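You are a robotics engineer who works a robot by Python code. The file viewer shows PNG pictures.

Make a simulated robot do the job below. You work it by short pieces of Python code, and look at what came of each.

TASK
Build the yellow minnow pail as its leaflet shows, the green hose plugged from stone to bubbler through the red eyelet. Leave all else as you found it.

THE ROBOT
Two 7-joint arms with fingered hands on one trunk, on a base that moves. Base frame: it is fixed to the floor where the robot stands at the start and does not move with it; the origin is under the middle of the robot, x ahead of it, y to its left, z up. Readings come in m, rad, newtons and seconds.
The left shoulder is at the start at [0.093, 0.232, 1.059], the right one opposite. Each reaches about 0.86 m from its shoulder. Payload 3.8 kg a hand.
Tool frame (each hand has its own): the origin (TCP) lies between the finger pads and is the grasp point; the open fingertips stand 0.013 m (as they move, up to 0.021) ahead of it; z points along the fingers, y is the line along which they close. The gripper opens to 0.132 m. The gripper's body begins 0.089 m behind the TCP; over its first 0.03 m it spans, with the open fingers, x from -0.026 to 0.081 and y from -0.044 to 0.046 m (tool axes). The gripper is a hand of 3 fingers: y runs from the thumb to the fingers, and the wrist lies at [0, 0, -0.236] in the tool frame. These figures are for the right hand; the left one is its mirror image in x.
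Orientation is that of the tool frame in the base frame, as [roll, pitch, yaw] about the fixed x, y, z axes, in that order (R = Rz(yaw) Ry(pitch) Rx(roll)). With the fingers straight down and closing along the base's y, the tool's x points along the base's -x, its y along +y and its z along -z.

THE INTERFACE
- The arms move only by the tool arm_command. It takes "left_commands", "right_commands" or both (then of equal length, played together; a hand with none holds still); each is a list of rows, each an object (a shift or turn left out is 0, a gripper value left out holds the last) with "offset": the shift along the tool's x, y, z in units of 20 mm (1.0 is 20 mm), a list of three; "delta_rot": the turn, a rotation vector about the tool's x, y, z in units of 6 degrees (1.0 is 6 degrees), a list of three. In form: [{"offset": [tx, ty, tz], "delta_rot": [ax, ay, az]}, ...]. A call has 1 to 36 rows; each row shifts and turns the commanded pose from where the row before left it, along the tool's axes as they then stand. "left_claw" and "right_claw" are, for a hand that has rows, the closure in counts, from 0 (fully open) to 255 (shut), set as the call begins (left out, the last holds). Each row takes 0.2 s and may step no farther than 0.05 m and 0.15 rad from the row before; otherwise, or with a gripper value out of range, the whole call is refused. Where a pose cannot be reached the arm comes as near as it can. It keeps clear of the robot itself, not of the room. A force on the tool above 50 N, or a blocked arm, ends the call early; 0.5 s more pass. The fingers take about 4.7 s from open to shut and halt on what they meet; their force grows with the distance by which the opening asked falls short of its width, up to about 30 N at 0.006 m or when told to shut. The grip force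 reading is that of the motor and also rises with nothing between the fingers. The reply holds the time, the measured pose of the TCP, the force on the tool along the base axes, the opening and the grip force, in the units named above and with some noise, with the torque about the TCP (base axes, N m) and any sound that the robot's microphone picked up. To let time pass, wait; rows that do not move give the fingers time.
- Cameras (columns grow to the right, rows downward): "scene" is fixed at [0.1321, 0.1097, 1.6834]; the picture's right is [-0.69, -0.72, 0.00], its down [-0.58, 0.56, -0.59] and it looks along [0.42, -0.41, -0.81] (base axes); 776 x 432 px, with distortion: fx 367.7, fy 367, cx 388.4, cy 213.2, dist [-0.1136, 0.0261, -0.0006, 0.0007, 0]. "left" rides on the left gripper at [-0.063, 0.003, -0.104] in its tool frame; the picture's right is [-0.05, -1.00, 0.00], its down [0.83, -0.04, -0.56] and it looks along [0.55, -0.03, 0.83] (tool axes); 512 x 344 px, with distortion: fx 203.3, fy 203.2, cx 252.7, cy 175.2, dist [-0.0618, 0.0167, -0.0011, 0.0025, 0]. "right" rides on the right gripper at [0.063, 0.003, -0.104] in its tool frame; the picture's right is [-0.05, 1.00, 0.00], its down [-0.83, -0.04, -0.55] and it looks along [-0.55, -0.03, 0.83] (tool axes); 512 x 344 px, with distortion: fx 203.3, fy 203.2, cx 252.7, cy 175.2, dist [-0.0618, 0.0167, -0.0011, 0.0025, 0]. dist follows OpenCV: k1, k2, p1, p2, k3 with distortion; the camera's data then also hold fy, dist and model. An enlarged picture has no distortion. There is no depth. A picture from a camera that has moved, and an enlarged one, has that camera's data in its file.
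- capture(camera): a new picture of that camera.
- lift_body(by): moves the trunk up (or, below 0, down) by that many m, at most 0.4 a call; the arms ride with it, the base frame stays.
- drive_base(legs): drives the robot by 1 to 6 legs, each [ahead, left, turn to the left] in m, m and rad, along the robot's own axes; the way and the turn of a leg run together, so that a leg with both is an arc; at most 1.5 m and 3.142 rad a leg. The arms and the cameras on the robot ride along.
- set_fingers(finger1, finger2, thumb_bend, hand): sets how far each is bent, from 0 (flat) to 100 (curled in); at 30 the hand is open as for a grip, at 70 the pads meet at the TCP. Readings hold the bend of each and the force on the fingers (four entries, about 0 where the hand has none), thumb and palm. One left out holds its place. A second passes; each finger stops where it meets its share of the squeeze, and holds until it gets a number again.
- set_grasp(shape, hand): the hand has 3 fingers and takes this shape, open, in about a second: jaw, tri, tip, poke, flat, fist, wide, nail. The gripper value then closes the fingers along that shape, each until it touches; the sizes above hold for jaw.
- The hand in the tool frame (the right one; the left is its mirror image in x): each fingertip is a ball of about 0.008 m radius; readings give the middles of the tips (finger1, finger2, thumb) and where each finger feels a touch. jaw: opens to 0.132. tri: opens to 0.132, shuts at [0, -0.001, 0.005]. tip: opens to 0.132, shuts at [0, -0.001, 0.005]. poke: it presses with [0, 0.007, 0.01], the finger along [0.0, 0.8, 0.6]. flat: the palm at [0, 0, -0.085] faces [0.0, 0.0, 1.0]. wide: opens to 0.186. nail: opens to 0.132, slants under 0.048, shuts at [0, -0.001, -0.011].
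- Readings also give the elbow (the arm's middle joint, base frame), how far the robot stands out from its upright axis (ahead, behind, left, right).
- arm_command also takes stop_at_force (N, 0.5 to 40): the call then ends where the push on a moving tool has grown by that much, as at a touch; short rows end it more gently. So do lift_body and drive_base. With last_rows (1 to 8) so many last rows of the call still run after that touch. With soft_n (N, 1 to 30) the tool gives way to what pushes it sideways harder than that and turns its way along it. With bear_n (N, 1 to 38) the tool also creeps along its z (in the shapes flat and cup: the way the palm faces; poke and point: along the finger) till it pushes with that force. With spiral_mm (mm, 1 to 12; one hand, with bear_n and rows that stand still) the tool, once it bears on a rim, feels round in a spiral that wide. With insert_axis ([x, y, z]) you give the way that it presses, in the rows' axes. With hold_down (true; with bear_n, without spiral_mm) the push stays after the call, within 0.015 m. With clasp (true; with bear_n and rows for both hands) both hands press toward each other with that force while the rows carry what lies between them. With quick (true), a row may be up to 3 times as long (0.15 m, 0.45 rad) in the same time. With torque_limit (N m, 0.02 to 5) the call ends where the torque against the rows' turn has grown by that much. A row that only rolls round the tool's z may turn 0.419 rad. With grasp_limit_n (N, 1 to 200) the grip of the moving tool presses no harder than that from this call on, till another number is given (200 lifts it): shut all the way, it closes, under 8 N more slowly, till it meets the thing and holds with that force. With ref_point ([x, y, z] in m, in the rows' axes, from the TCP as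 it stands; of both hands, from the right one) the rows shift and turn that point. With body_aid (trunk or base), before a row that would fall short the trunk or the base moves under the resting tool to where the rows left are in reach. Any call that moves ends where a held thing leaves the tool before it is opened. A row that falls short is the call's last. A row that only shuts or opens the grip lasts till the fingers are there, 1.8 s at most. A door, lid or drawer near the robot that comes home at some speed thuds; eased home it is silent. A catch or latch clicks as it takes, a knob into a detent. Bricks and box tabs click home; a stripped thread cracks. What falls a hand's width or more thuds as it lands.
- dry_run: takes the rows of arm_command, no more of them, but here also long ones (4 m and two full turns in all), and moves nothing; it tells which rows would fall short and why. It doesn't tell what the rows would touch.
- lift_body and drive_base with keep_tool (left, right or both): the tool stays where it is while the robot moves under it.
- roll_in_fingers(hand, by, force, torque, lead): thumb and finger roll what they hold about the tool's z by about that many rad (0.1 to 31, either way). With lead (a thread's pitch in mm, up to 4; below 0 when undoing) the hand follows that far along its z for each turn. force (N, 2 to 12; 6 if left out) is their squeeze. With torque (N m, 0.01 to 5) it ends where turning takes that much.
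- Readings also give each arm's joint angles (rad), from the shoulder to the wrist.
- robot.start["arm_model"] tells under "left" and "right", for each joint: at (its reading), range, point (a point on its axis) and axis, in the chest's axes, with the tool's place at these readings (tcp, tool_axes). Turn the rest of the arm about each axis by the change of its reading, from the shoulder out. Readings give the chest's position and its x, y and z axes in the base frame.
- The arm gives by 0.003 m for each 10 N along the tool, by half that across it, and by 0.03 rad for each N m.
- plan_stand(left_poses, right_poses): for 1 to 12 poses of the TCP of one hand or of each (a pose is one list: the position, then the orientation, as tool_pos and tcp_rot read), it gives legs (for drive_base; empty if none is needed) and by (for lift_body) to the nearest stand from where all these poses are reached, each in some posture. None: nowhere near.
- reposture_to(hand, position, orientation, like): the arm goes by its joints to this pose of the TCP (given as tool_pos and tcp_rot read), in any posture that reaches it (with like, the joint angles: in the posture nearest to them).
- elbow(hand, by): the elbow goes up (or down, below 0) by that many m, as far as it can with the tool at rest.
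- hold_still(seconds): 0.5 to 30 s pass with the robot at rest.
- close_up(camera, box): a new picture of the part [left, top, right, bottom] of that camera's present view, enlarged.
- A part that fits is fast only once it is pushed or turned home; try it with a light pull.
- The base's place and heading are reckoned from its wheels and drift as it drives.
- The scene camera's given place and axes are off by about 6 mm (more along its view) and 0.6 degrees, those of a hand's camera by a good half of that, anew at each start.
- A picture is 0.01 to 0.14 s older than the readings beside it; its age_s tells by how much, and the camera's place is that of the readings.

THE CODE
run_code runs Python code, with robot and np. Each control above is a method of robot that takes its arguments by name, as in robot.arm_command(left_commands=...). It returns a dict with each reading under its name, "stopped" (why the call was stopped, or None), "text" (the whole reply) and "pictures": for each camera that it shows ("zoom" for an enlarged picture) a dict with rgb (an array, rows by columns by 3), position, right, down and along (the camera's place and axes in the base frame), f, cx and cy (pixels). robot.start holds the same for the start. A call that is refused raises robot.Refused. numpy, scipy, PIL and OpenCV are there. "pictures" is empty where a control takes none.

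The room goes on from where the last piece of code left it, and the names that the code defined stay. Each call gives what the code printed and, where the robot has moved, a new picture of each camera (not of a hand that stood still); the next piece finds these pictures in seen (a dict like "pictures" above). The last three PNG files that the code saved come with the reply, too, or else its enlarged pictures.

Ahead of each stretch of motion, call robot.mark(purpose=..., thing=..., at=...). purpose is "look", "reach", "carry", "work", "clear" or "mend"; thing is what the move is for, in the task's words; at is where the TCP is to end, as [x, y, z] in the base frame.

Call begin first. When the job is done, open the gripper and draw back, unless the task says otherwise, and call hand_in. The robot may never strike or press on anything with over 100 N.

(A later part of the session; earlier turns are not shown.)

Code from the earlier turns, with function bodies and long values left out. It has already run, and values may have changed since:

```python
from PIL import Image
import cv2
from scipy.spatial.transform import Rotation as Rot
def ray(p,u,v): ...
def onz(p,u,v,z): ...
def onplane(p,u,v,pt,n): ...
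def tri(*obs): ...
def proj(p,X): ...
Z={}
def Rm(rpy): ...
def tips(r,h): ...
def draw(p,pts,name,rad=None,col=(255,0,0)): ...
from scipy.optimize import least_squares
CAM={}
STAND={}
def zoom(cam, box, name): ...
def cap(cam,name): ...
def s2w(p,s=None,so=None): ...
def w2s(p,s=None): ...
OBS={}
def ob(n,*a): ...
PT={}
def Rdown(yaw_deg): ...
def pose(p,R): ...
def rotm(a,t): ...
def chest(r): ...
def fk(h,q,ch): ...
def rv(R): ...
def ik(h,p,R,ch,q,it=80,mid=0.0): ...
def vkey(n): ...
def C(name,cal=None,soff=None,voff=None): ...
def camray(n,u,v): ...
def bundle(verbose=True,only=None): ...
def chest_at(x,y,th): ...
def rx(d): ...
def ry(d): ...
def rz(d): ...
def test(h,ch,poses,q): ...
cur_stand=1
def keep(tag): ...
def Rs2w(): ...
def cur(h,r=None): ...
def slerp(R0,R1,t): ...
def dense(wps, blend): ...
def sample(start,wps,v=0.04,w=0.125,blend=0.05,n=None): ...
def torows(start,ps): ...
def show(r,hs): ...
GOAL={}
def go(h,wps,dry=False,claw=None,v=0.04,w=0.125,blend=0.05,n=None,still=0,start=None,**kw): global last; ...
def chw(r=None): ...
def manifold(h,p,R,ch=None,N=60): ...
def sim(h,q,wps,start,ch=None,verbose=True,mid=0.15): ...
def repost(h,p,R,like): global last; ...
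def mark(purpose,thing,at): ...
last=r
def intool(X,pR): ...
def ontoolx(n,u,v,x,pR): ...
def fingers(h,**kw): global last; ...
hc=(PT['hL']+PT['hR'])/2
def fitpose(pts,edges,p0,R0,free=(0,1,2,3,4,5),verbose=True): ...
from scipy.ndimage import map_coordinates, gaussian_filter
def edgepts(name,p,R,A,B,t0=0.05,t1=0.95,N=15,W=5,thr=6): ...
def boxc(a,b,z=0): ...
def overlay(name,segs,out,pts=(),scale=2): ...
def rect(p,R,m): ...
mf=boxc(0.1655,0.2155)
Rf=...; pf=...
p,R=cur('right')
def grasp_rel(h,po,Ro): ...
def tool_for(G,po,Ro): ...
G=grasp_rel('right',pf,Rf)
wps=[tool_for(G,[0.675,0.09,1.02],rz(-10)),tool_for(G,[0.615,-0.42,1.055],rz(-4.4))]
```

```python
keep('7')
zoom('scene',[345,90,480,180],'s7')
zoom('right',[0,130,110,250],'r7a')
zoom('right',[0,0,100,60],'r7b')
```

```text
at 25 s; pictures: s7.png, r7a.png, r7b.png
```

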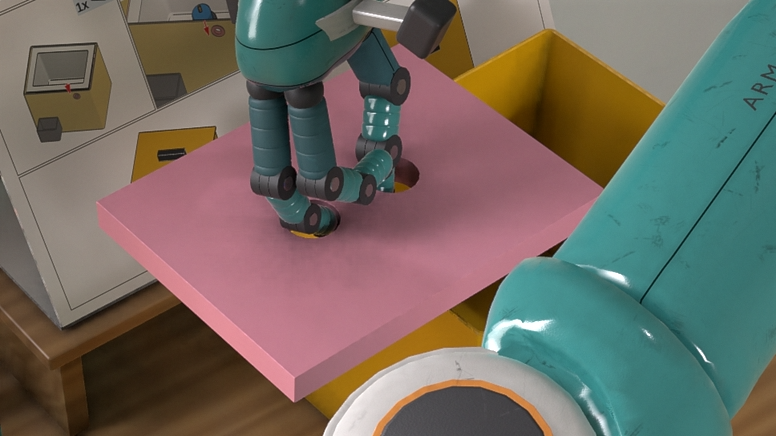

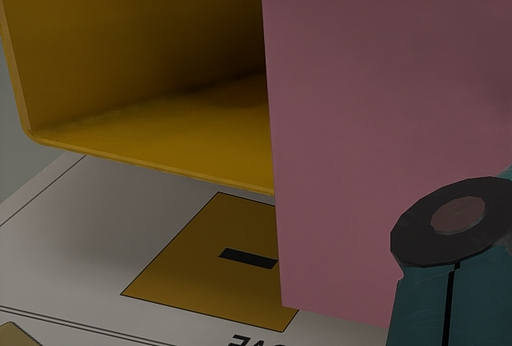

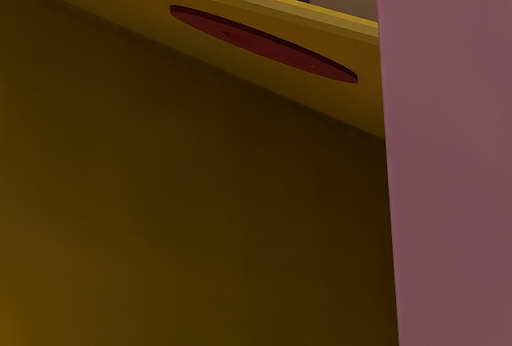

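```python
ob('ff7FL',('s7',295,377),('R7',481.5,78.5));ob('lidFR',('R7',461,117));ob('bdFR',('R7',410.5,31));ob('hoseR',('R7',412,46.5))
ob('pBRt',('s7',549,28),('r7a',27,140))
ob('lfA',('r7a',120,294),('sp',336,-0.5))
del OBS['lfA']
bundle(only=['ff7FL','lidFR','bdFR','hoseR','pBRt','pFLt','pFRt','pBLt'])
p,R=cur('right');pf,Rf=p+R@G[0],R@G[1];print(pf)
pts=[('s7',(295,377),mf['FL']),('s7',(96,202),mf['BL']),('s7',(399,43),mf['BR']),('R7',(481.5,78.5),mf['FL']),('r7a',(283,306),mf['BR'])]
pf,Rf=fitpose(pts,[],pf,Rf)
E=[]
for n,a,b,t0,t1 in [('s7','BL','BR',0.03,0.45),('s7','BR','FR',0.05,0.9),('s7','BL','FL',0.05,0.95),('R7','FR','BR',0.2,0.97),('R7','FL','FR',0.02,0.6),('R7','FL','BL',0.02,0.6),('R7','BL','BR',0.3,0.7),('r7a','FR','BR',0.6,0.98)]:
    E+=edgepts(n,pf,Rf,mf[a],mf[b],t0,t1,W=4)
pf,Rf=fitpose(pts,E,pf,Rf);print(len(E))
overlay('s7',rect(pf,Rf,mf),'o1',E,1)
mp=boxc(0.175,0.225)
pp=np.array([0.610,-0.5543,0.9968]);Rp=rz(-4.3)
overlay('sp',rect(pp,Rp,mp),'o2',E,2)
overlay('R7',rect(pf,Rf,mf)+rect(pp,Rp,mp),'o3',E,2)
```

```text
pFLt [ 0.5311 -0.436   0.9963] [1.6 0.5 0.6]
pBLt [ 0.7023 -0.4501  0.9975] [0.4 0.5 0.7]
pFRt [ 0.5149 -0.6578  0.9971] [0.1 0.1]
bdFR [ 0.4345 -0.2145  0.8279] [0.4 1.  0.3 0.1 3.4]
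lidFR [ 0.511  -0.2175  0.8566] [ 3.2  7.8  7.1  4.7 82.3]
hoseR [ 0.4553 -0.2083  0.8348] [0.7 0.3 0.5 0.1 3.6]
ff7FL [ 0.5409 -0.3037  1.0562] [0.5 1. ]
pBRt [ 0.6841 -0.6684  0.9993] [0.3 0.2]
{'scene': array([ 0.0048,  0.0059,  0.005 ,  0.0011, -0.002 ,  0.    ]), 'right': array([-0.001 ,  0.0004, -0.0028, -0.0023, -0.0021,  0.0066]), 'left': array([-0.0019, -0.0006,  0.001 , -0.003 , -0.0027,  0.0047])} {0: array([0., 0., 0.]), 1: array([ 0.0016, -0.0036, -0.003 ])} cost 225.5204239150738
[ 0.612  -0.4198  1.0565]
pose [ 0.6148 -0.4176  1.0554] rpy [ 0.1074  0.2856 -4.5578] rms 0.4152572680032226 max 0.8092958137014133
pose [ 0.6141 -0.4179  1.0557] rpy [-0.0647  0.0363 -4.6231] rms 0.6472264503100179 max 2.434421778096345
95
at 25 s; pictures: o1.png, o2.png, o3.png
```

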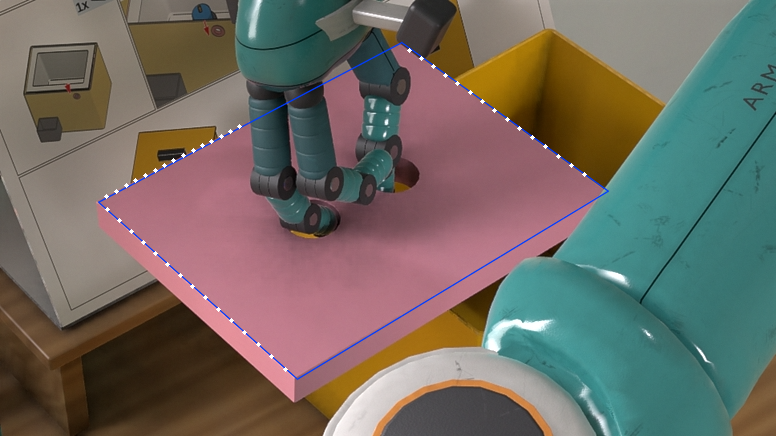

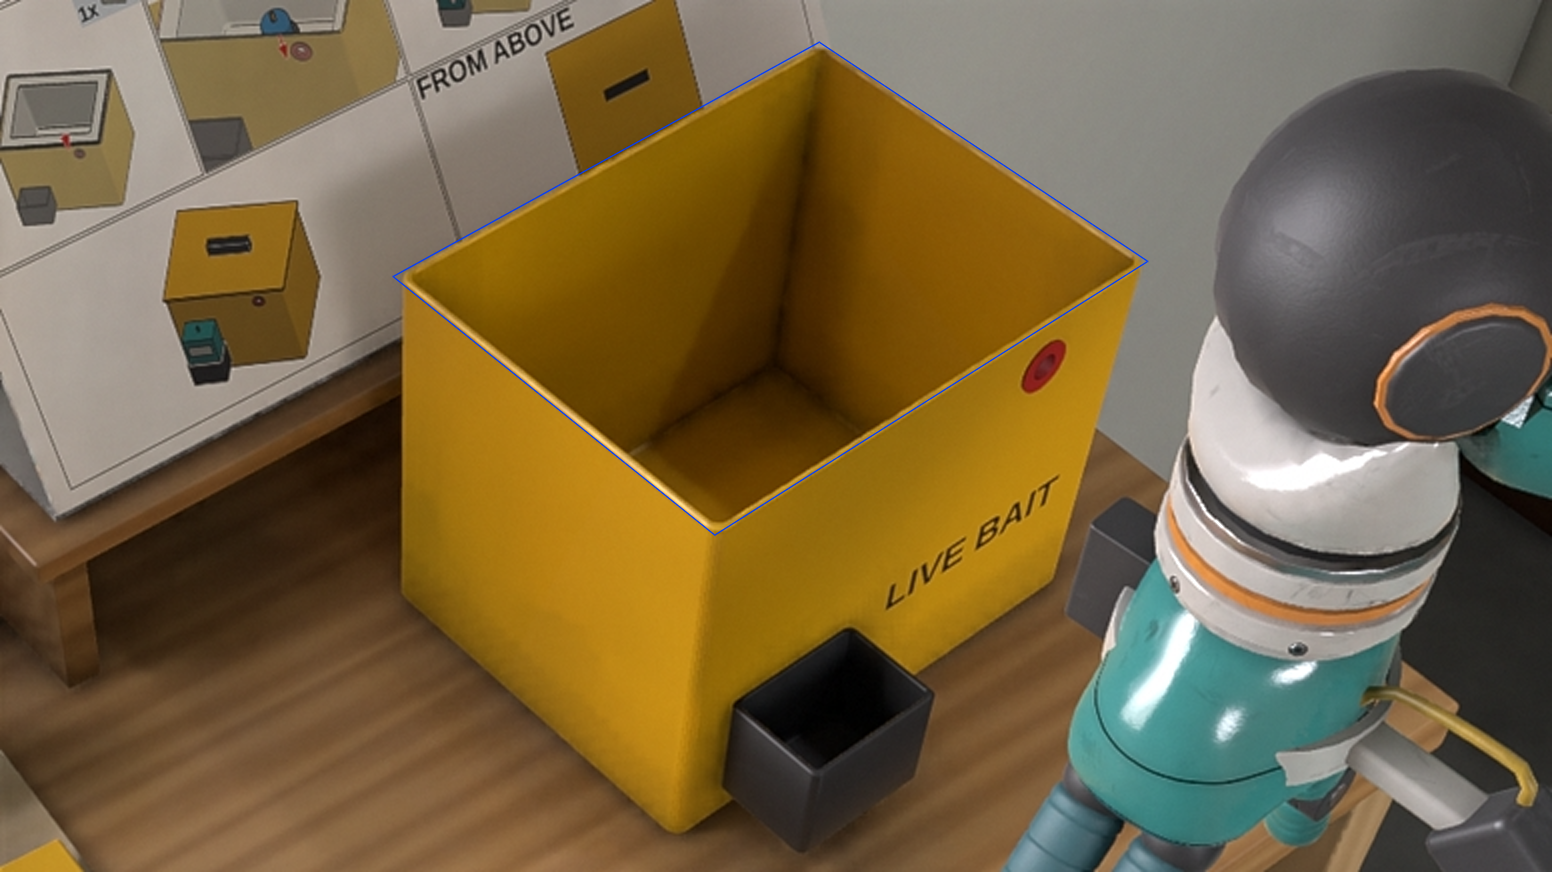

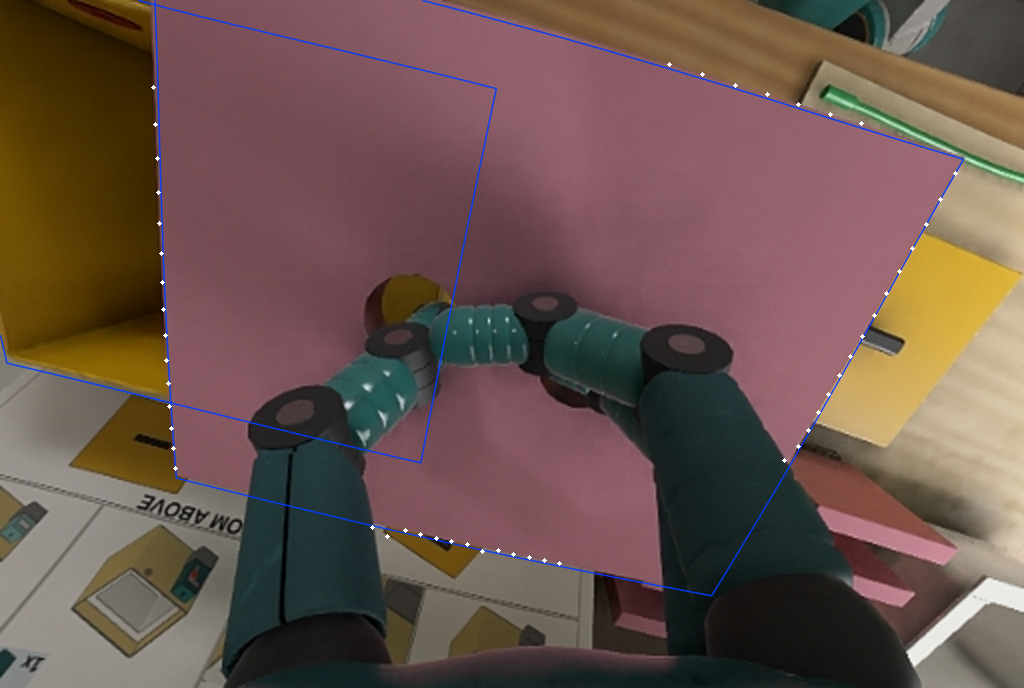

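```python
for n in ('lidFR','bdFR','hoseR','ff7FL'): OBS[n]=[o for o in OBS[n] if o[0]!='R7']
zoom('right',[380,20,512,145],'r7c')
zoom('right',[390,190,512,320],'r7d')
zoom('right',[170,0,340,60],'r7e')
```

```text
at 25 s; pictures: r7c.png, r7d.png, r7e.png
```

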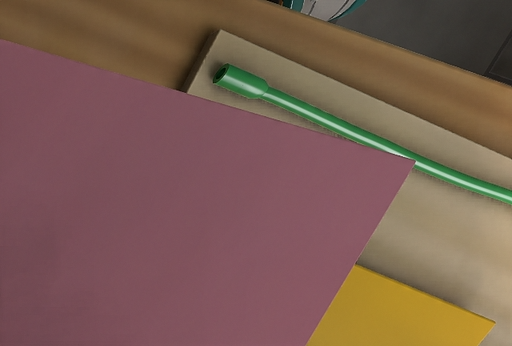

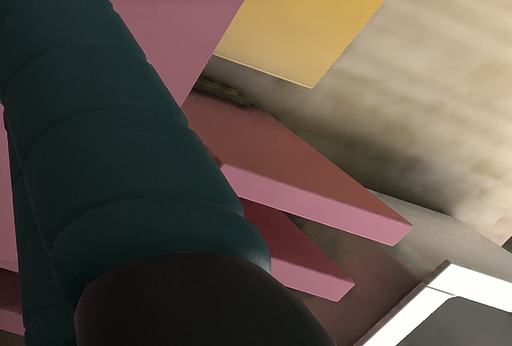

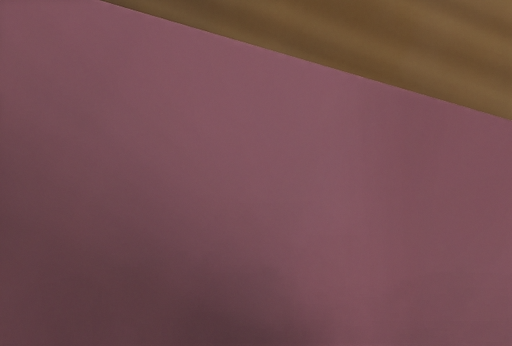

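```python
ob('ff7FL',('r7c',415.5,161));ob('bdFR',('r7c',220.5,29.5));ob('hoseR',('r7c',221,74));ob('lidFL',('r7c',496,322));ob('lidBL',('r7d',312,88));ob('f1Lb',('r7d',393,246));ob('f2Lb',('r7d',337,302));ob('linFR',('r7d',450,263))
OBS['flFR']=[o for o in OBS['flFR'] if o[0]!='R3'];OBS['flFL']=[o for o in OBS['flFL'] if o[0]!='R3']
bundle(only=['ff7FL','lidFL','lidBL','bdFR','hoseR','pBRt','pFLt','pFRt','pBLt','f1Lb','linFR'])
print('full vs zoom',proj(Z['R7'],onz(Z['r7c'],415.5,161,1.0)),proj(Z['R7'],onz(Z['r7a'],283,306,1.0)))
pts=[('s7',(295,377),mf['FL']),('s7',(96,202),mf['BL']),('s7',(399,43),mf['BR']),('r7c',(415.5,161),mf['FL']),('r7a',(283,306),mf['BR'])]
pf,Rf=fitpose(pts,[],pf,Rf)
E=[]
for n,a,b,t0,t1 in [('s7','BL','BR',0.03,0.45),('s7','BR','FR',0.05,0.9),('s7','BL','FL',0.05,0.95),('r7b','FR','BR',0.02,0.4),('r7e','FL','FR',0.2,0.7),('r7c','FL','BL',0.02,0.4),('r7c','FL','FR',0.02,0.3),('R7','BL','BR',0.4,0.7),('r7a','FR','BR',0.6,0.98)]:
    E+=edgepts(n,pf,Rf,mf[a],mf[b],t0,t1,W=3 if n[0]!='r' else 9)
pf,Rf=fitpose(pts,E,pf,Rf);print(len(E))
fitpose([a for a in pts if a[0][0]!='s'],[a for a in E if a[0][0]!='s'],pf,Rf)
mp=boxc(0.1745,0.2245)
EP=[]
for n,a,b,t0,t1 in [('sp','BL','BR',0.05,0.95),('sp','BR','FR',0.05,0.95),('r7a','BR','BL',0.03,0.3),('r7a','BR','FR',0.05,0.3)]:
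    EP+=edgepts(n,pp,Rp,mp[a],mp[b],t0,t1,W=5)
fitpose([],EP[:],pp,Rp,free=(0,1,5));fitpose([],[e for e in EP if e[0]=='sp'],pp,Rp,free=(0,1,5));fitpose([],[e for e in EP if e[0]!='sp'],pp,Rp,free=(0,1))
for n in ('r7a','r7b'): overlay(n,rect(pf,Rf,mf)+rect(pp,Rp,mp)+rect(pp,Rp,boxc(0.169,0.219)),'o'+n,EP,2)
overlay('s_eye',rect(pp,Rp,mp)+rect(pp,Rp,boxc(0.169,0.219)),'o3',EP,1)
```

```text
pFLt [ 0.5317 -0.4368  0.9955] [1.7 0.5 0.8]
pBLt [ 0.7037 -0.4508  0.9964] [0.3 0.4 0.6]
pFRt [ 0.5162 -0.6603  0.9958] [0.1 0.2]
bdFR [ 0.4338 -0.2141  0.8277] [0.2 0.7 0.2 0.7 0.7]
hoseR [ 0.4549 -0.208   0.834 ] [0.5 0.  0.4 0.2 0.4]
f1Lb [ 0.7768 -0.0433  0.9392] [0.4 0.2 0.5 0.4]
lidFL [0.5542 0.0028 0.8427] [0.6 0.6 0.7 0.5]
lidBL [ 0.729  -0.0283  0.842 ] [0.2 0.5 0.6 0.9]
linFR [ 0.7785 -0.0115  0.943 ] [0.6 0.8 0.3]
ff7FL [ 0.5405 -0.3022  1.058 ] [0. 0.]
pBRt [ 0.6894 -0.6749  0.9939] [0.2 0.2]
{'scene': array([ 0.0046,  0.0051,  0.0023, -0.0001, -0.0019, -0.002 ]), 'right': array([-0.0017,  0.0002, -0.0039, -0.0014, -0.0008,  0.006 ]), 'left': array([-0.0017, -0.0001,  0.0025, -0.0021, -0.0024,  0.0021])} {0: array([0., 0., 0.]), 1: array([ 0.0027, -0.0021, -0.0018])} cost 35.100929806696456
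full vs zoom [482.4417  78.5604] [ 88.1993 237.8302]
pose [ 0.6146 -0.4161  1.0571] rpy [ 0.0347  0.5345 -4.4759] rms 0.03251802650226142 max 0.07684844875555097
pose [ 0.6143 -0.4162  1.0574] rpy [ 0.0743  0.4059 -4.508 ] rms 0.24580458018339166 max 1.224577658280754
108
pose [ 0.6143 -0.4162  1.0573] rpy [-0.0192  0.5643 -4.4697] rms 0.23563488292175042 max 1.482368652063053
pose [ 0.6091 -0.5529  0.9968] rpy [ 0.     0.    -4.285] rms 0.9950516956542695 max 1.9525459448928988
pose [ 0.6073 -0.5521  0.9968] rpy [ 0.      0.     -4.5657] rms 1.014860971643481 max 2.227368855220031
pose [ 0.6095 -0.5537  0.9968] rpy [ 0.   0.  -4.3] rms 0.03648078188021326 max 0.0665519601804554
at 25 s; pictures: or7a.png, or7b.png, o3.png
```

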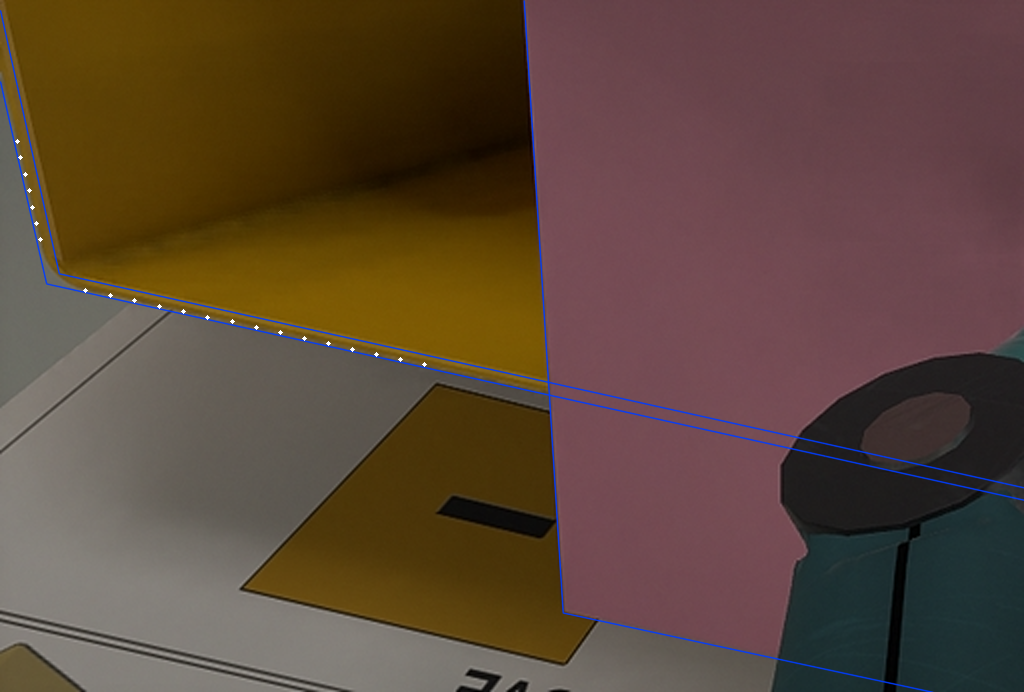

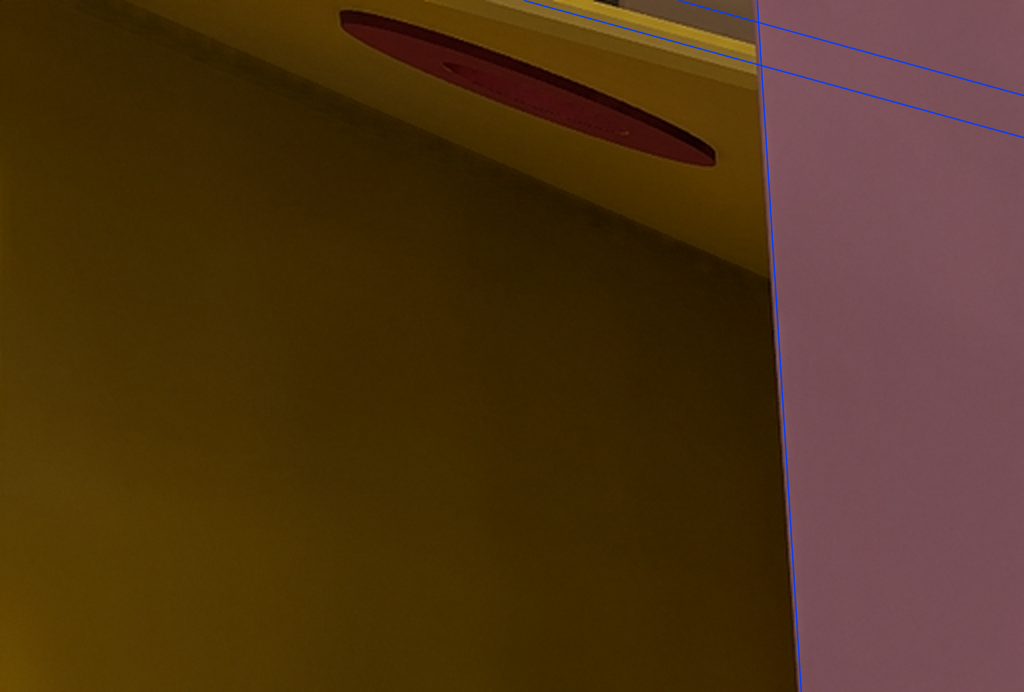

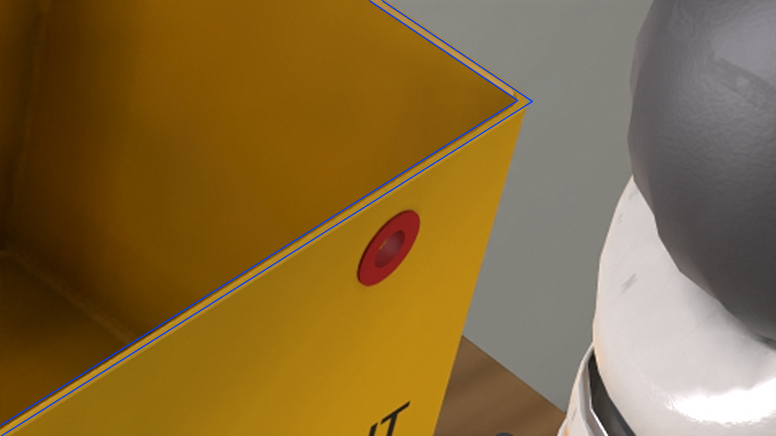

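```python
G=grasp_rel('right',pf,Rf)
pp=np.array([0.6102,-0.5542,0.9962]);Rp=rz(-4.3);mp=boxc(0.174,0.224);mi=boxc(0.168,0.218)
def PL(x,y,z): return pp+Rp@np.array([x,y,z])
Rt=Rp@ry(4)@rx(3)
print([(k,(Rt@np.array(v))[2]) for k,v in mf.items()])
go('right',[tool_for(G,PL(-0.002,0.006,0.045),Rt),tool_for(G,PL(-0.001,0.001,0.0165+0.014),Rt)],v=0.025,blend=0.02,still=1)
keep('8')
zoom('scene',[380,90,480,175],'s8')
zoom('left',[440,140,512,235],'l8')
p,R=cur('right');pf,Rf=p+R@G[0],R@G[1];print(Rp.T@(pf-pp))
for n in('s8','l8'): overlay(n,rect(pf,Rf,mf)+rect(pp,Rp,mp),n,[],2)
```

```text
[('FL', np.float64(0.01139781068147004)), ('FR', np.float64(0.0001468857231826978)), ('BL', np.float64(-0.0001468857231826978)), ('BR', np.float64(-0.01139781068147004))]
t 26.7 stopped: None
right p [ 0.6045 -0.5515  1.0292] F [0.2, 0.3, -0.2] T [0.0, -0.02, 0.01] gap 0.0137 grip 3.3 bend [85.0, 67.0, 64.0] ff [0.0, 3.9, 0.0, 0.0, 3.9, 0.0] 
  tips [[0.0114, -0.0153, -0.0165], [-0.0122, 0.0113, 0.0059], [0.0008, -0.0255, 0.0072]] q [1.518, 2.428, -1.67, 1.665, -1.216, 1.684, 1.342] elbow [0.3773, -0.5192, 1.2992]
  > right_touch: [-, [-0.0098, 0.0076, 0.0065], [-0.0012, -0.0185, 0.0055]]
  > right joints allow a turn about the tool's z of: [1.745, -4.363]
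  err mm [ 1.0416 -1.7272  1.7151] deg [-0.1344 -0.075  -0.2578]
[ 0.0002 -0.0007  0.0322]
at 27 s; pictures: scene, right, s8.png, l8.png
```

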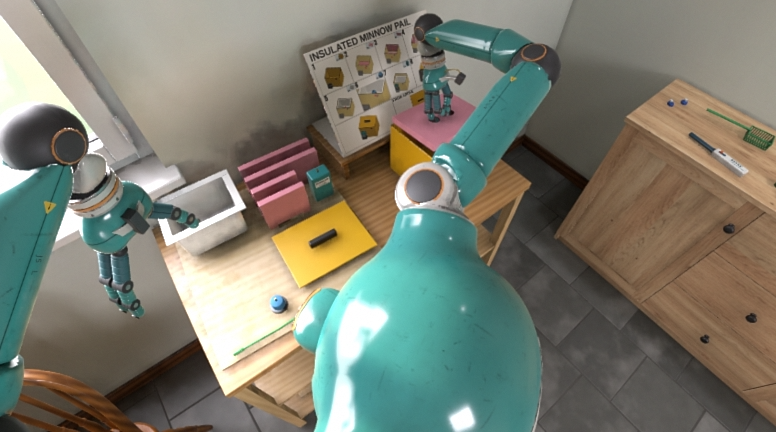

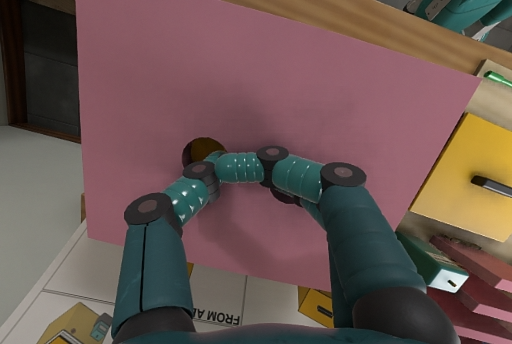

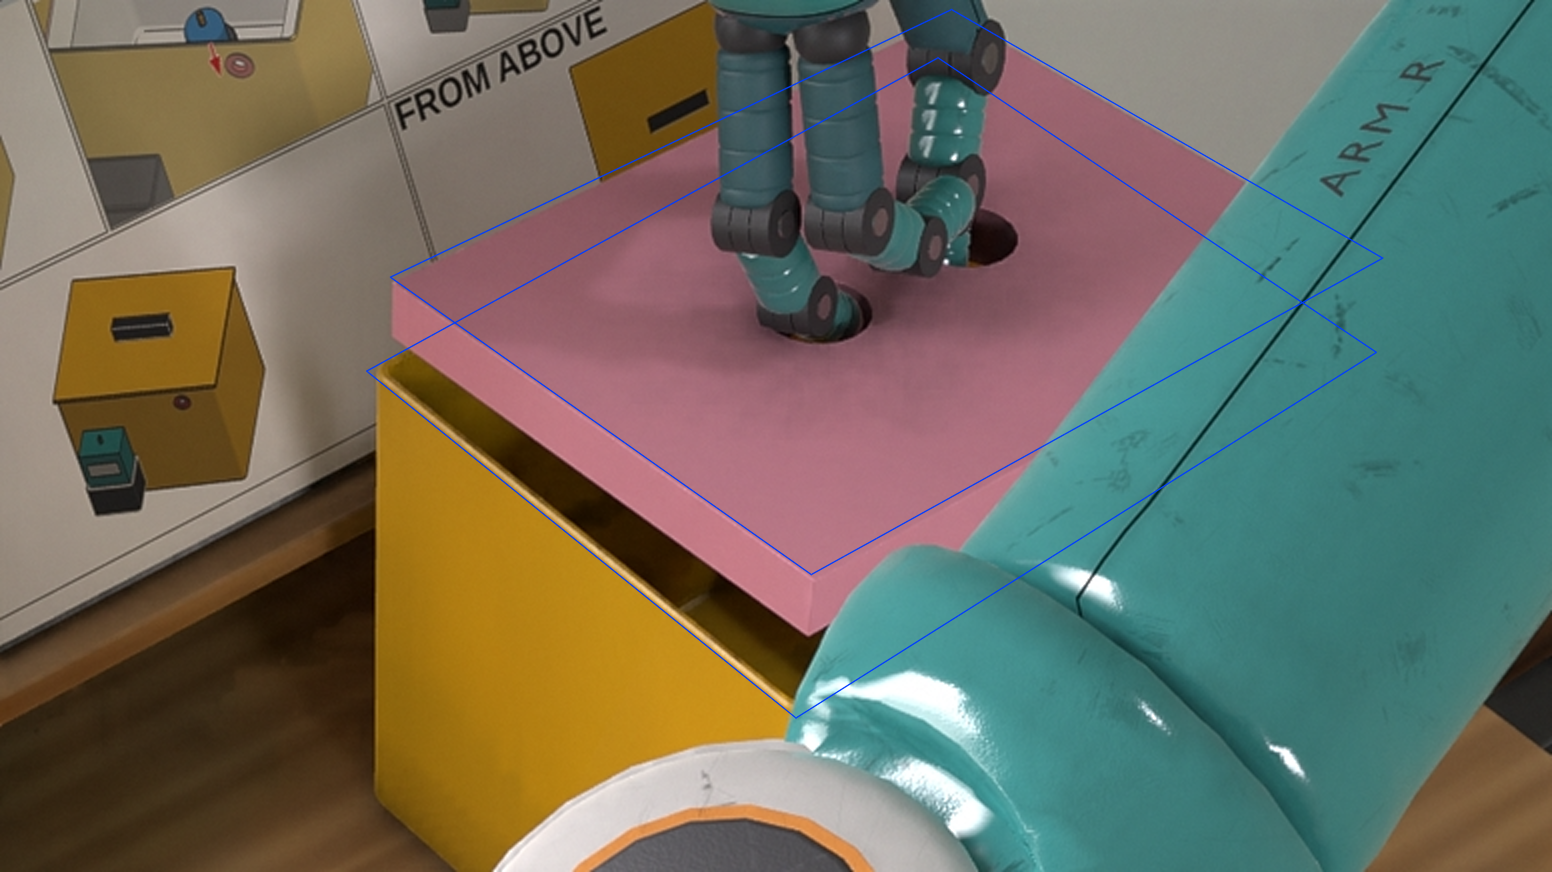

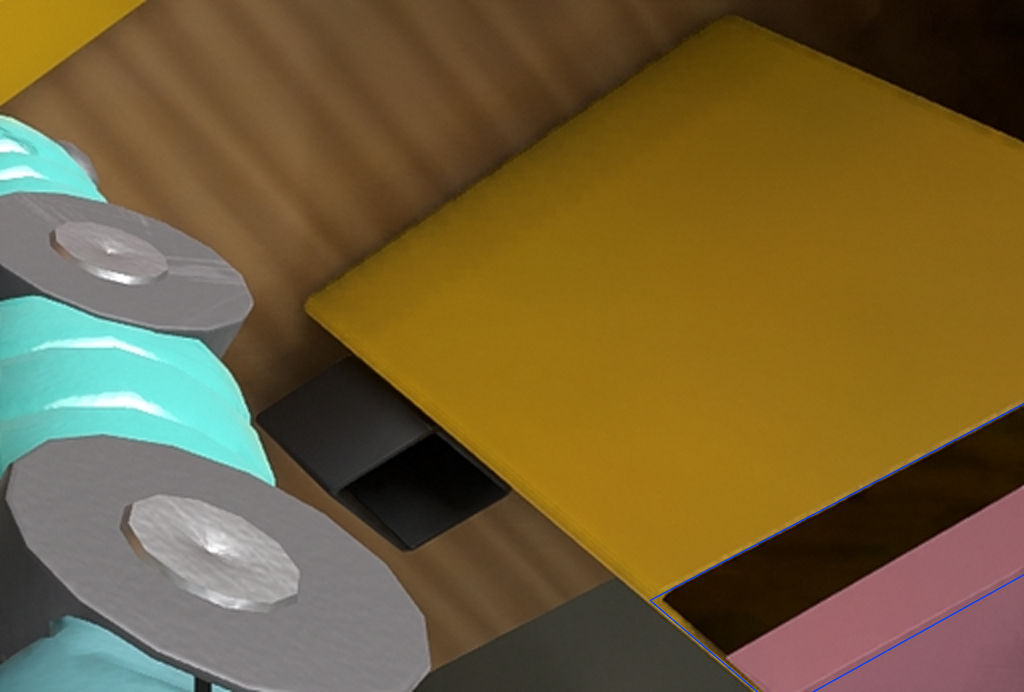

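```python
import re,time
def drytips(h,off):
    r=robot.dry_run(**{h+'_commands':[{'offset':[float(a)/0.02 for a in off]}]})
    l=[x for x in r['text'].split('\n') if 'fingertips at' in x][0]
    return np.array(eval(l.split('): ')[1])),r
t0=time.time()
a,r=drytips('right',[0,0,0]);print(r['text'],list(r.keys()),time.time()-t0)
print(np.array(tips(last,'right')))
b,r=drytips('right',[0,0,-2]);print(r['text'],time.time()-t0,(a-b).mean(0)/2,Rm(last['right_tcp_rot'])[:,2])
import datetime;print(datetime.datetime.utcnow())
```

```text
every row is in reach
right fingertips at the last pose, as now bent (base frame): [[0.598, -0.565, 1.046], [0.609, -0.534, 1.019], [0.605, -0.573, 1.019]] ['stopped', 'text', 'every row is in reach', 'right fingertips at the last pose, as now bent (base frame)', 'pictures'] 0.05203890800476074
[[ 0.5997 -0.5664  1.0475]
 [ 0.6094 -0.5357  1.0206]
 [ 0.6049 -0.5745  1.0214]]
Traceback (most recent call last):
  File "code46", line 10, in <module>
    b,r=drytips('right',[0,0,-2]);print(r['text'],time.time()-t0,(a-b).mean(0)/2,Rm(last['right_tcp_rot'])[:,2])
        ~~~~~~~^^^^^^^^^^^^^^^^^^
  File "code46", line 4, in drytips
    r=robot.dry_run(**{h+'_commands':[{'offset':[float(a)/0.02 for a in off]}]})
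Refused: -100.0 is not a number from -75 to 75
at 27 s; pictures: scene
```

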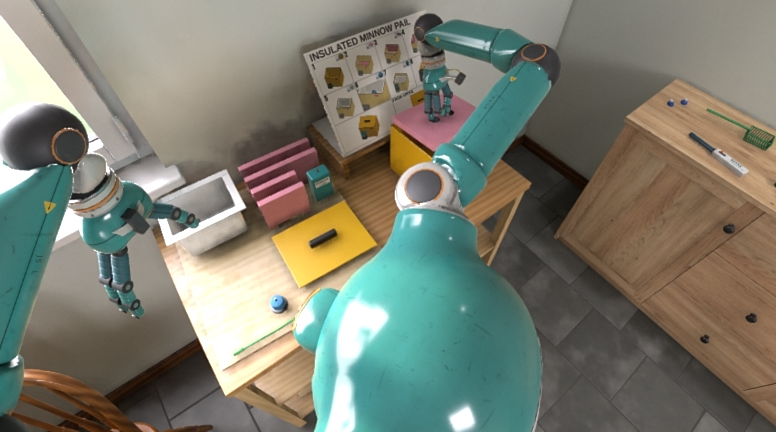

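```python
t0=time.time()
for off in ([0,0,-1.4],[1.4,0,0]):
    b,r=drytips('right',off);print(r['text'],time.time()-t0,(b-a).mean(0)/1.4,Rm(last['right_tcp_rot'])@np.array(off)/1.4)
```

```text
right hand would fall short: row 1 (row 1: joint 2, 6 at its end (1 is at the shoulder); short by 1.144 m and 0.0 rad; no clear posture reaches the last pose from here; with body_aid the robot looks for a place from which the rows are in reach)
right fingertips at the last pose, as now bent (base frame): [[1.002, -0.538, 2.386], [1.012, -0.507, 2.36], [1.008, -0.546, 2.359]] 0.6603801250457764 [0.2881 0.0193 0.9574] [0.2901 0.0185 0.9568]
right hand would fall short: row 1 (row 1: joint 2 at its end (1 is at the shoulder); short by 1.352 m and 0.0 rad; no clear posture reaches the last pose from here; with body_aid the robot looks for a place from which the rows are in reach)
right fingertips at the last pose, as now bent (base frame): [[-0.707, -0.877, 1.445], [-0.697, -0.846, 1.418], [-0.7, -0.885, 1.418]] 1.2469000816345215 [-0.9324 -0.2229  0.285 ] [-0.9324 -0.2199  0.2869]
at 27 s; pictures: scene
```

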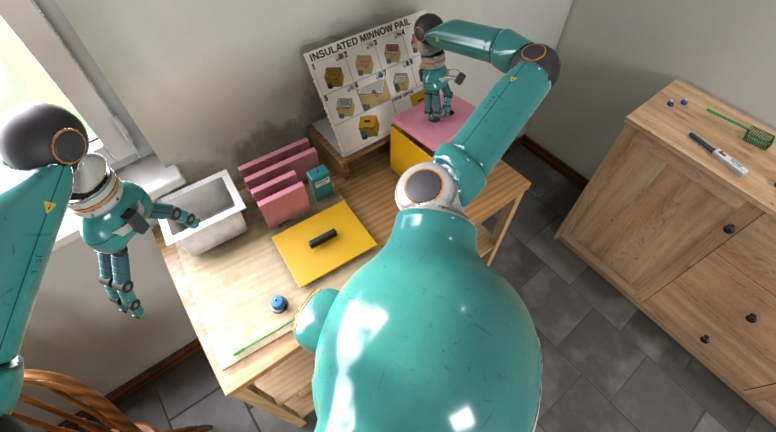

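```python
def cmdpose(h):
    a,_=drytips(h,[0,0,0]);b,_=drytips(h,[0,0,-1.45]);c,_=drytips(h,[1.45,0,0])
    z=(a-b).mean(0);z/=np.linalg.norm(z);x=(c-a).mean(0);x-=z*(x@z);x/=np.linalg.norm(x)
    R=np.array([x,np.cross(z,x),z]).T
    p=(a-(R@np.array(last[h+'_fingertips']).T).T).mean(0)
    return s2w(p),Rs2w()@R
def startpose(h,k):
    # k=0: commanded pose, k=1: measured pose (cancels the present tracking error)
    c=cmdpose(h);m=cur(h)
    return c,(m[0]-c[0])*k,Rot.from_rotvec(rv(m[1]@c[1].T)*k).as_matrix()
def plan(h,wps,k=0,**kw):
    c,dp,dR=startpose(h,k)
    ps=sample(c,[(np.array(p)-dp,dR.T@R) for p,R in wps],**kw)
    return torows(c,ps),ps
def go(h,wps,dry=False,claw=None,v=0.04,w=0.125,blend=0.05,n=None,still=0,k=0,**kw):
    global last
    rows,ps=plan(h,wps,k,v=v,w=w,blend=blend,n=n);rows+=[{'offset':[0,0,0]}]*still
    t=robot.dry_run(**{h+'_commands':rows[:36]})['text']
    if dry or 'every row is in reach' not in t:
        print(len(rows),'rows',t)
        if dry: return ps
        if not kw.pop('force',False): raise RuntimeError('not in reach')
    kw.pop('force',None)
    assert len(rows)<=36,len(rows)
    a={h+'_commands':rows}
    if claw is not None: a[h+'_claw']=claw
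    r=robot.arm_command(**a,**kw);last=r;GOAL[h]=wps[-1];show(r,[h])
    p,R=cur(h);print('  err mm',1000*(p-wps[-1][0]),'deg',np.degrees(rv(R@wps[-1][1].T)),'track',1000*(p-ps[-1][0]))
    return r
def objnow(h,G):
    p,R=cur(h);po,Ro=p+R@G[0],R@G[1]
    print('  obj in pail frame',Rp.T@(po-pp),Rot.from_matrix(Rp.T@Ro).as_euler('xyz',degrees=True));return po,Ro
go('right',[tool_for(G,PL(0.0002,-0.0002,0.0165+0.005),Rt)],v=0.003,k=0.7,stop_at_force=3)
pf,Rf=objnow('right',G)
```

```text
t 28.2 stopped: None
right p [ 0.6038 -0.5498  1.0164] F [0.6, 0.6, 0.3] T [0.0, -0.04, 0.02] gap 0.0137 grip 3.4 bend [85.0, 67.0, 64.0] ff [0.1, 3.8, 0.0, 0.1, 3.8, 0.0] 
  tips [[0.0114, -0.0153, -0.0165], [-0.0122, 0.0113, 0.0059], [0.0008, -0.0255, 0.0072]] q [1.543, 2.429, -1.705, 1.681, -1.23, 1.662, 1.346] elbow [0.3741, -0.5183, 1.2937]
  > right_touch: [-, [-0.0096, 0.0068, 0.006], [-0.0019, -0.0174, 0.0057]]
  > right joints allow a turn about the tool's z of: [1.745, -4.363]
  err mm [-0.7619  1.2606 -2.0849] deg [-0.2142  0.0228  0.3318] track [-0.2893  0.1894 -0.8032]
  obj in pail frame [-0.0006  0.001   0.0194] [2.7841 4.0073 0.3167]
at 28 s; pictures: scene, right
```

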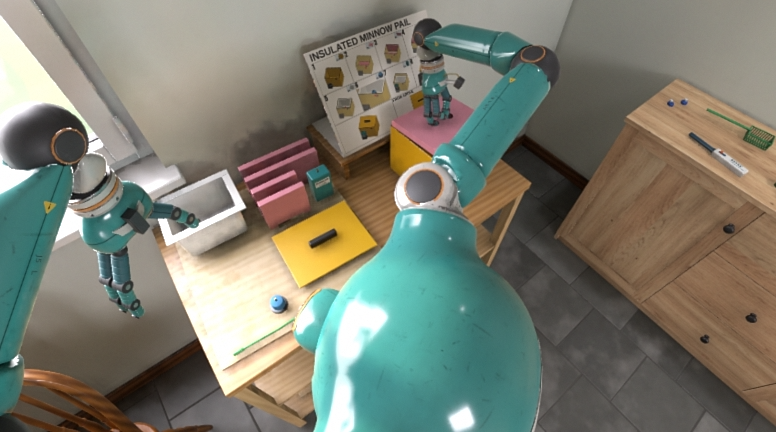

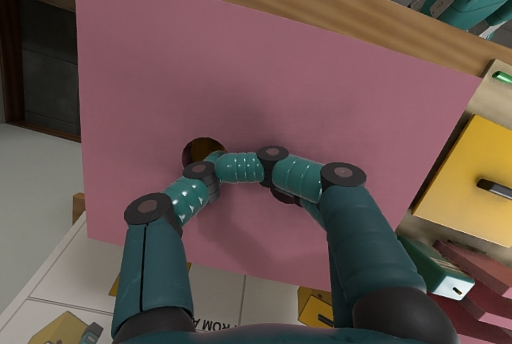

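```python
go('right',[tool_for(G,PL(0.0012,-0.0008,0.0185),Rt),tool_for(G,PL(0.0010,-0.0006,0.002),Rp@ry(3)@rx(2)),tool_for(G,PL(0.0006,-0.0001,-0.02),Rp@ry(1))],v=0.004,blend=0.002,stop_at_force=3)
pf,Rf=objnow('right',G)
zoom('scene',[380,90,480,175],'s9')
```

```text
t 29.5 stopped: stopped in row 4 (right hand): the force on the tool changed by as much as was asked; the commanded pose now lies on the row's line, as far along as the tool got
right p [ 0.604  -0.5524  1.0137] F [-0.5, -0.3, 0.1] T [0.03, 0.03, -0.02] gap 0.0138 grip 4.3 bend [85.0, 67.0, 64.0] ff [0.0, 3.9, 0.1, 0.1, 4.0, 0.1] 
  tips [[0.0114, -0.0153, -0.0165], [-0.0122, 0.0113, 0.0059], [0.0008, -0.0255, 0.0072]] q [1.536, 2.424, -1.717, 1.674, -1.23, 1.646, 1.337] elbow [0.3791, -0.5186, 1.2928]
  > right_touch: [-, [-0.0099, 0.0067, 0.0062], [-0.0017, -0.0177, 0.0077]]
  > right joints allow a turn about the tool's z of: [1.745, -4.363]
  > stopped in row 4 (right hand): the force on the tool changed by as much as was asked; the commanded pose now lies on the row's line, as far along as the tool got
  err mm [-0.9388 -1.4268 37.1892] deg [3.0214 2.6836 0.084 ] track [-0.9388 -1.4268 37.1892]
  obj in pail frame [-0.0003 -0.0016  0.0167] [2.8191 3.8982 0.2045]
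at 29 s; pictures: scene, right, s9.png
```

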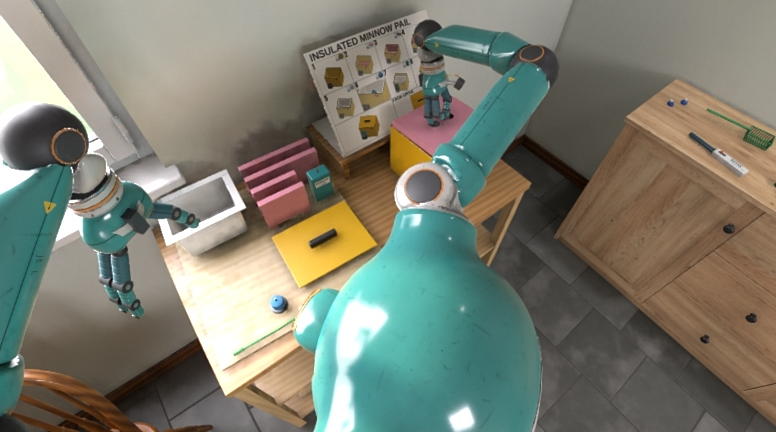

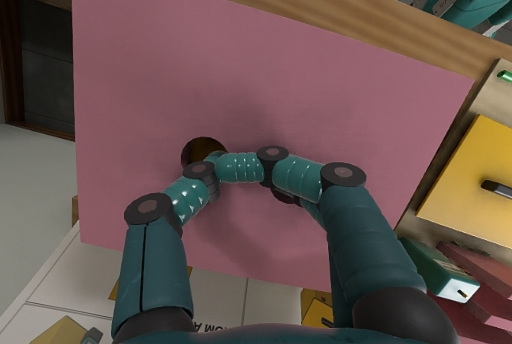

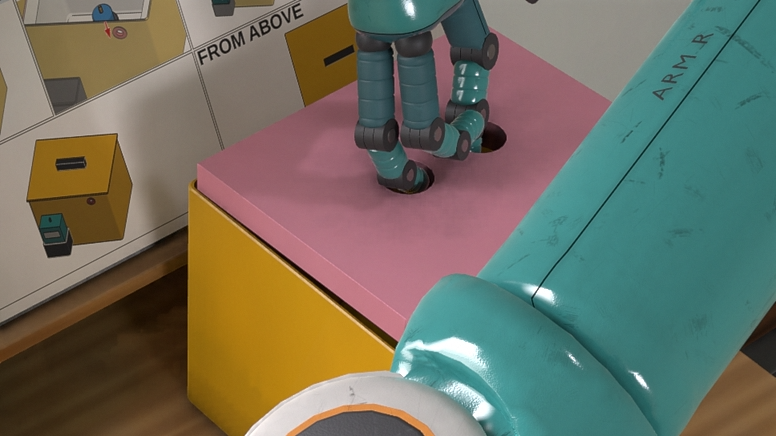

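```python
def refit_floor(tag,FLuv,BRuv):
    global pf,Rf,G
    cap('right','R'+tag)
    for n,b in dict(a=[0,130,130,280],b=[0,0,130,80],c=[380,20,512,145],e=[170,0,340,70],f=[185,240,335,330]).items():
        r=robot.close_up(camera='right',box=b);nm='r'+tag+n;Z[nm]=r['pictures']['zoom'];CAM[nm]='right';STAND[nm]=cur_stand
    p,R=cur('right');pf,Rf=p+R@G[0],R@G[1]
    pts=[('R'+tag,FLuv,mf['FL']),('R'+tag,BRuv,mf['BR'])]
    for it,W in enumerate((9,4)):
        E=[]
        for a,b,t0,t1 in [('FR','BR',0.1,0.97),('FL','FR',0.02,0.6),('FL','BL',0.02,0.6),('BL','BR',0.38,0.7)]: E+=edgepts('R'+tag,pf,Rf,mf[a],mf[b],t0,t1,W=W)
        pf,Rf=fitpose(pts*5,E,pf,Rf,verbose=False)
    for W in (10,5):
        E=[]
        for n,a,b,t0,t1 in [('b','FR','BR',0.02,0.4),('e','FL','FR',0.2,0.7),('c','FL','BL',0.02,0.4),('c','FL','FR',0.02,0.3),('f','BL','BR',0.4,0.7),('a','FR','BR',0.6,0.98)]:
            E+=edgepts('r'+tag+n,pf,Rf,mf[a],mf[b],t0,t1,W=W,thr=4)
        pf,Rf=fitpose([],E,pf,Rf)
    G=grasp_rel('right',pf,Rf);objnow('right',G)
refit_floor('9',(473,81),(80,242))
overlay('s9',rect(pf,Rf,mf)+rect(pf,Rf,boxc(0.1655,0.2155,-0.0165))+rect(pp,Rp,mp),'o1',[],2)
overlay('R9',rect(pf,Rf,mf),'o2',[],2)
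zoom('scene',[383,115,425,145],'s9b')
```

```text
pose [ 0.6095 -0.5557  1.014 ] rpy [ 1.0021  2.4386 -4.7128] rms 0.29237275862453155 max 1.6415637966162184
pose [ 0.6096 -0.5555  1.014 ] rpy [ 0.913   2.4862 -4.6519] rms 0.02964365760455431 max 0.15481731128496376
  obj in pail frame [-0.0005 -0.0014  0.0178] [ 0.913   2.4862 -0.3519]
at 29 s; pictures: o1.png, o2.png, s9b.png
```

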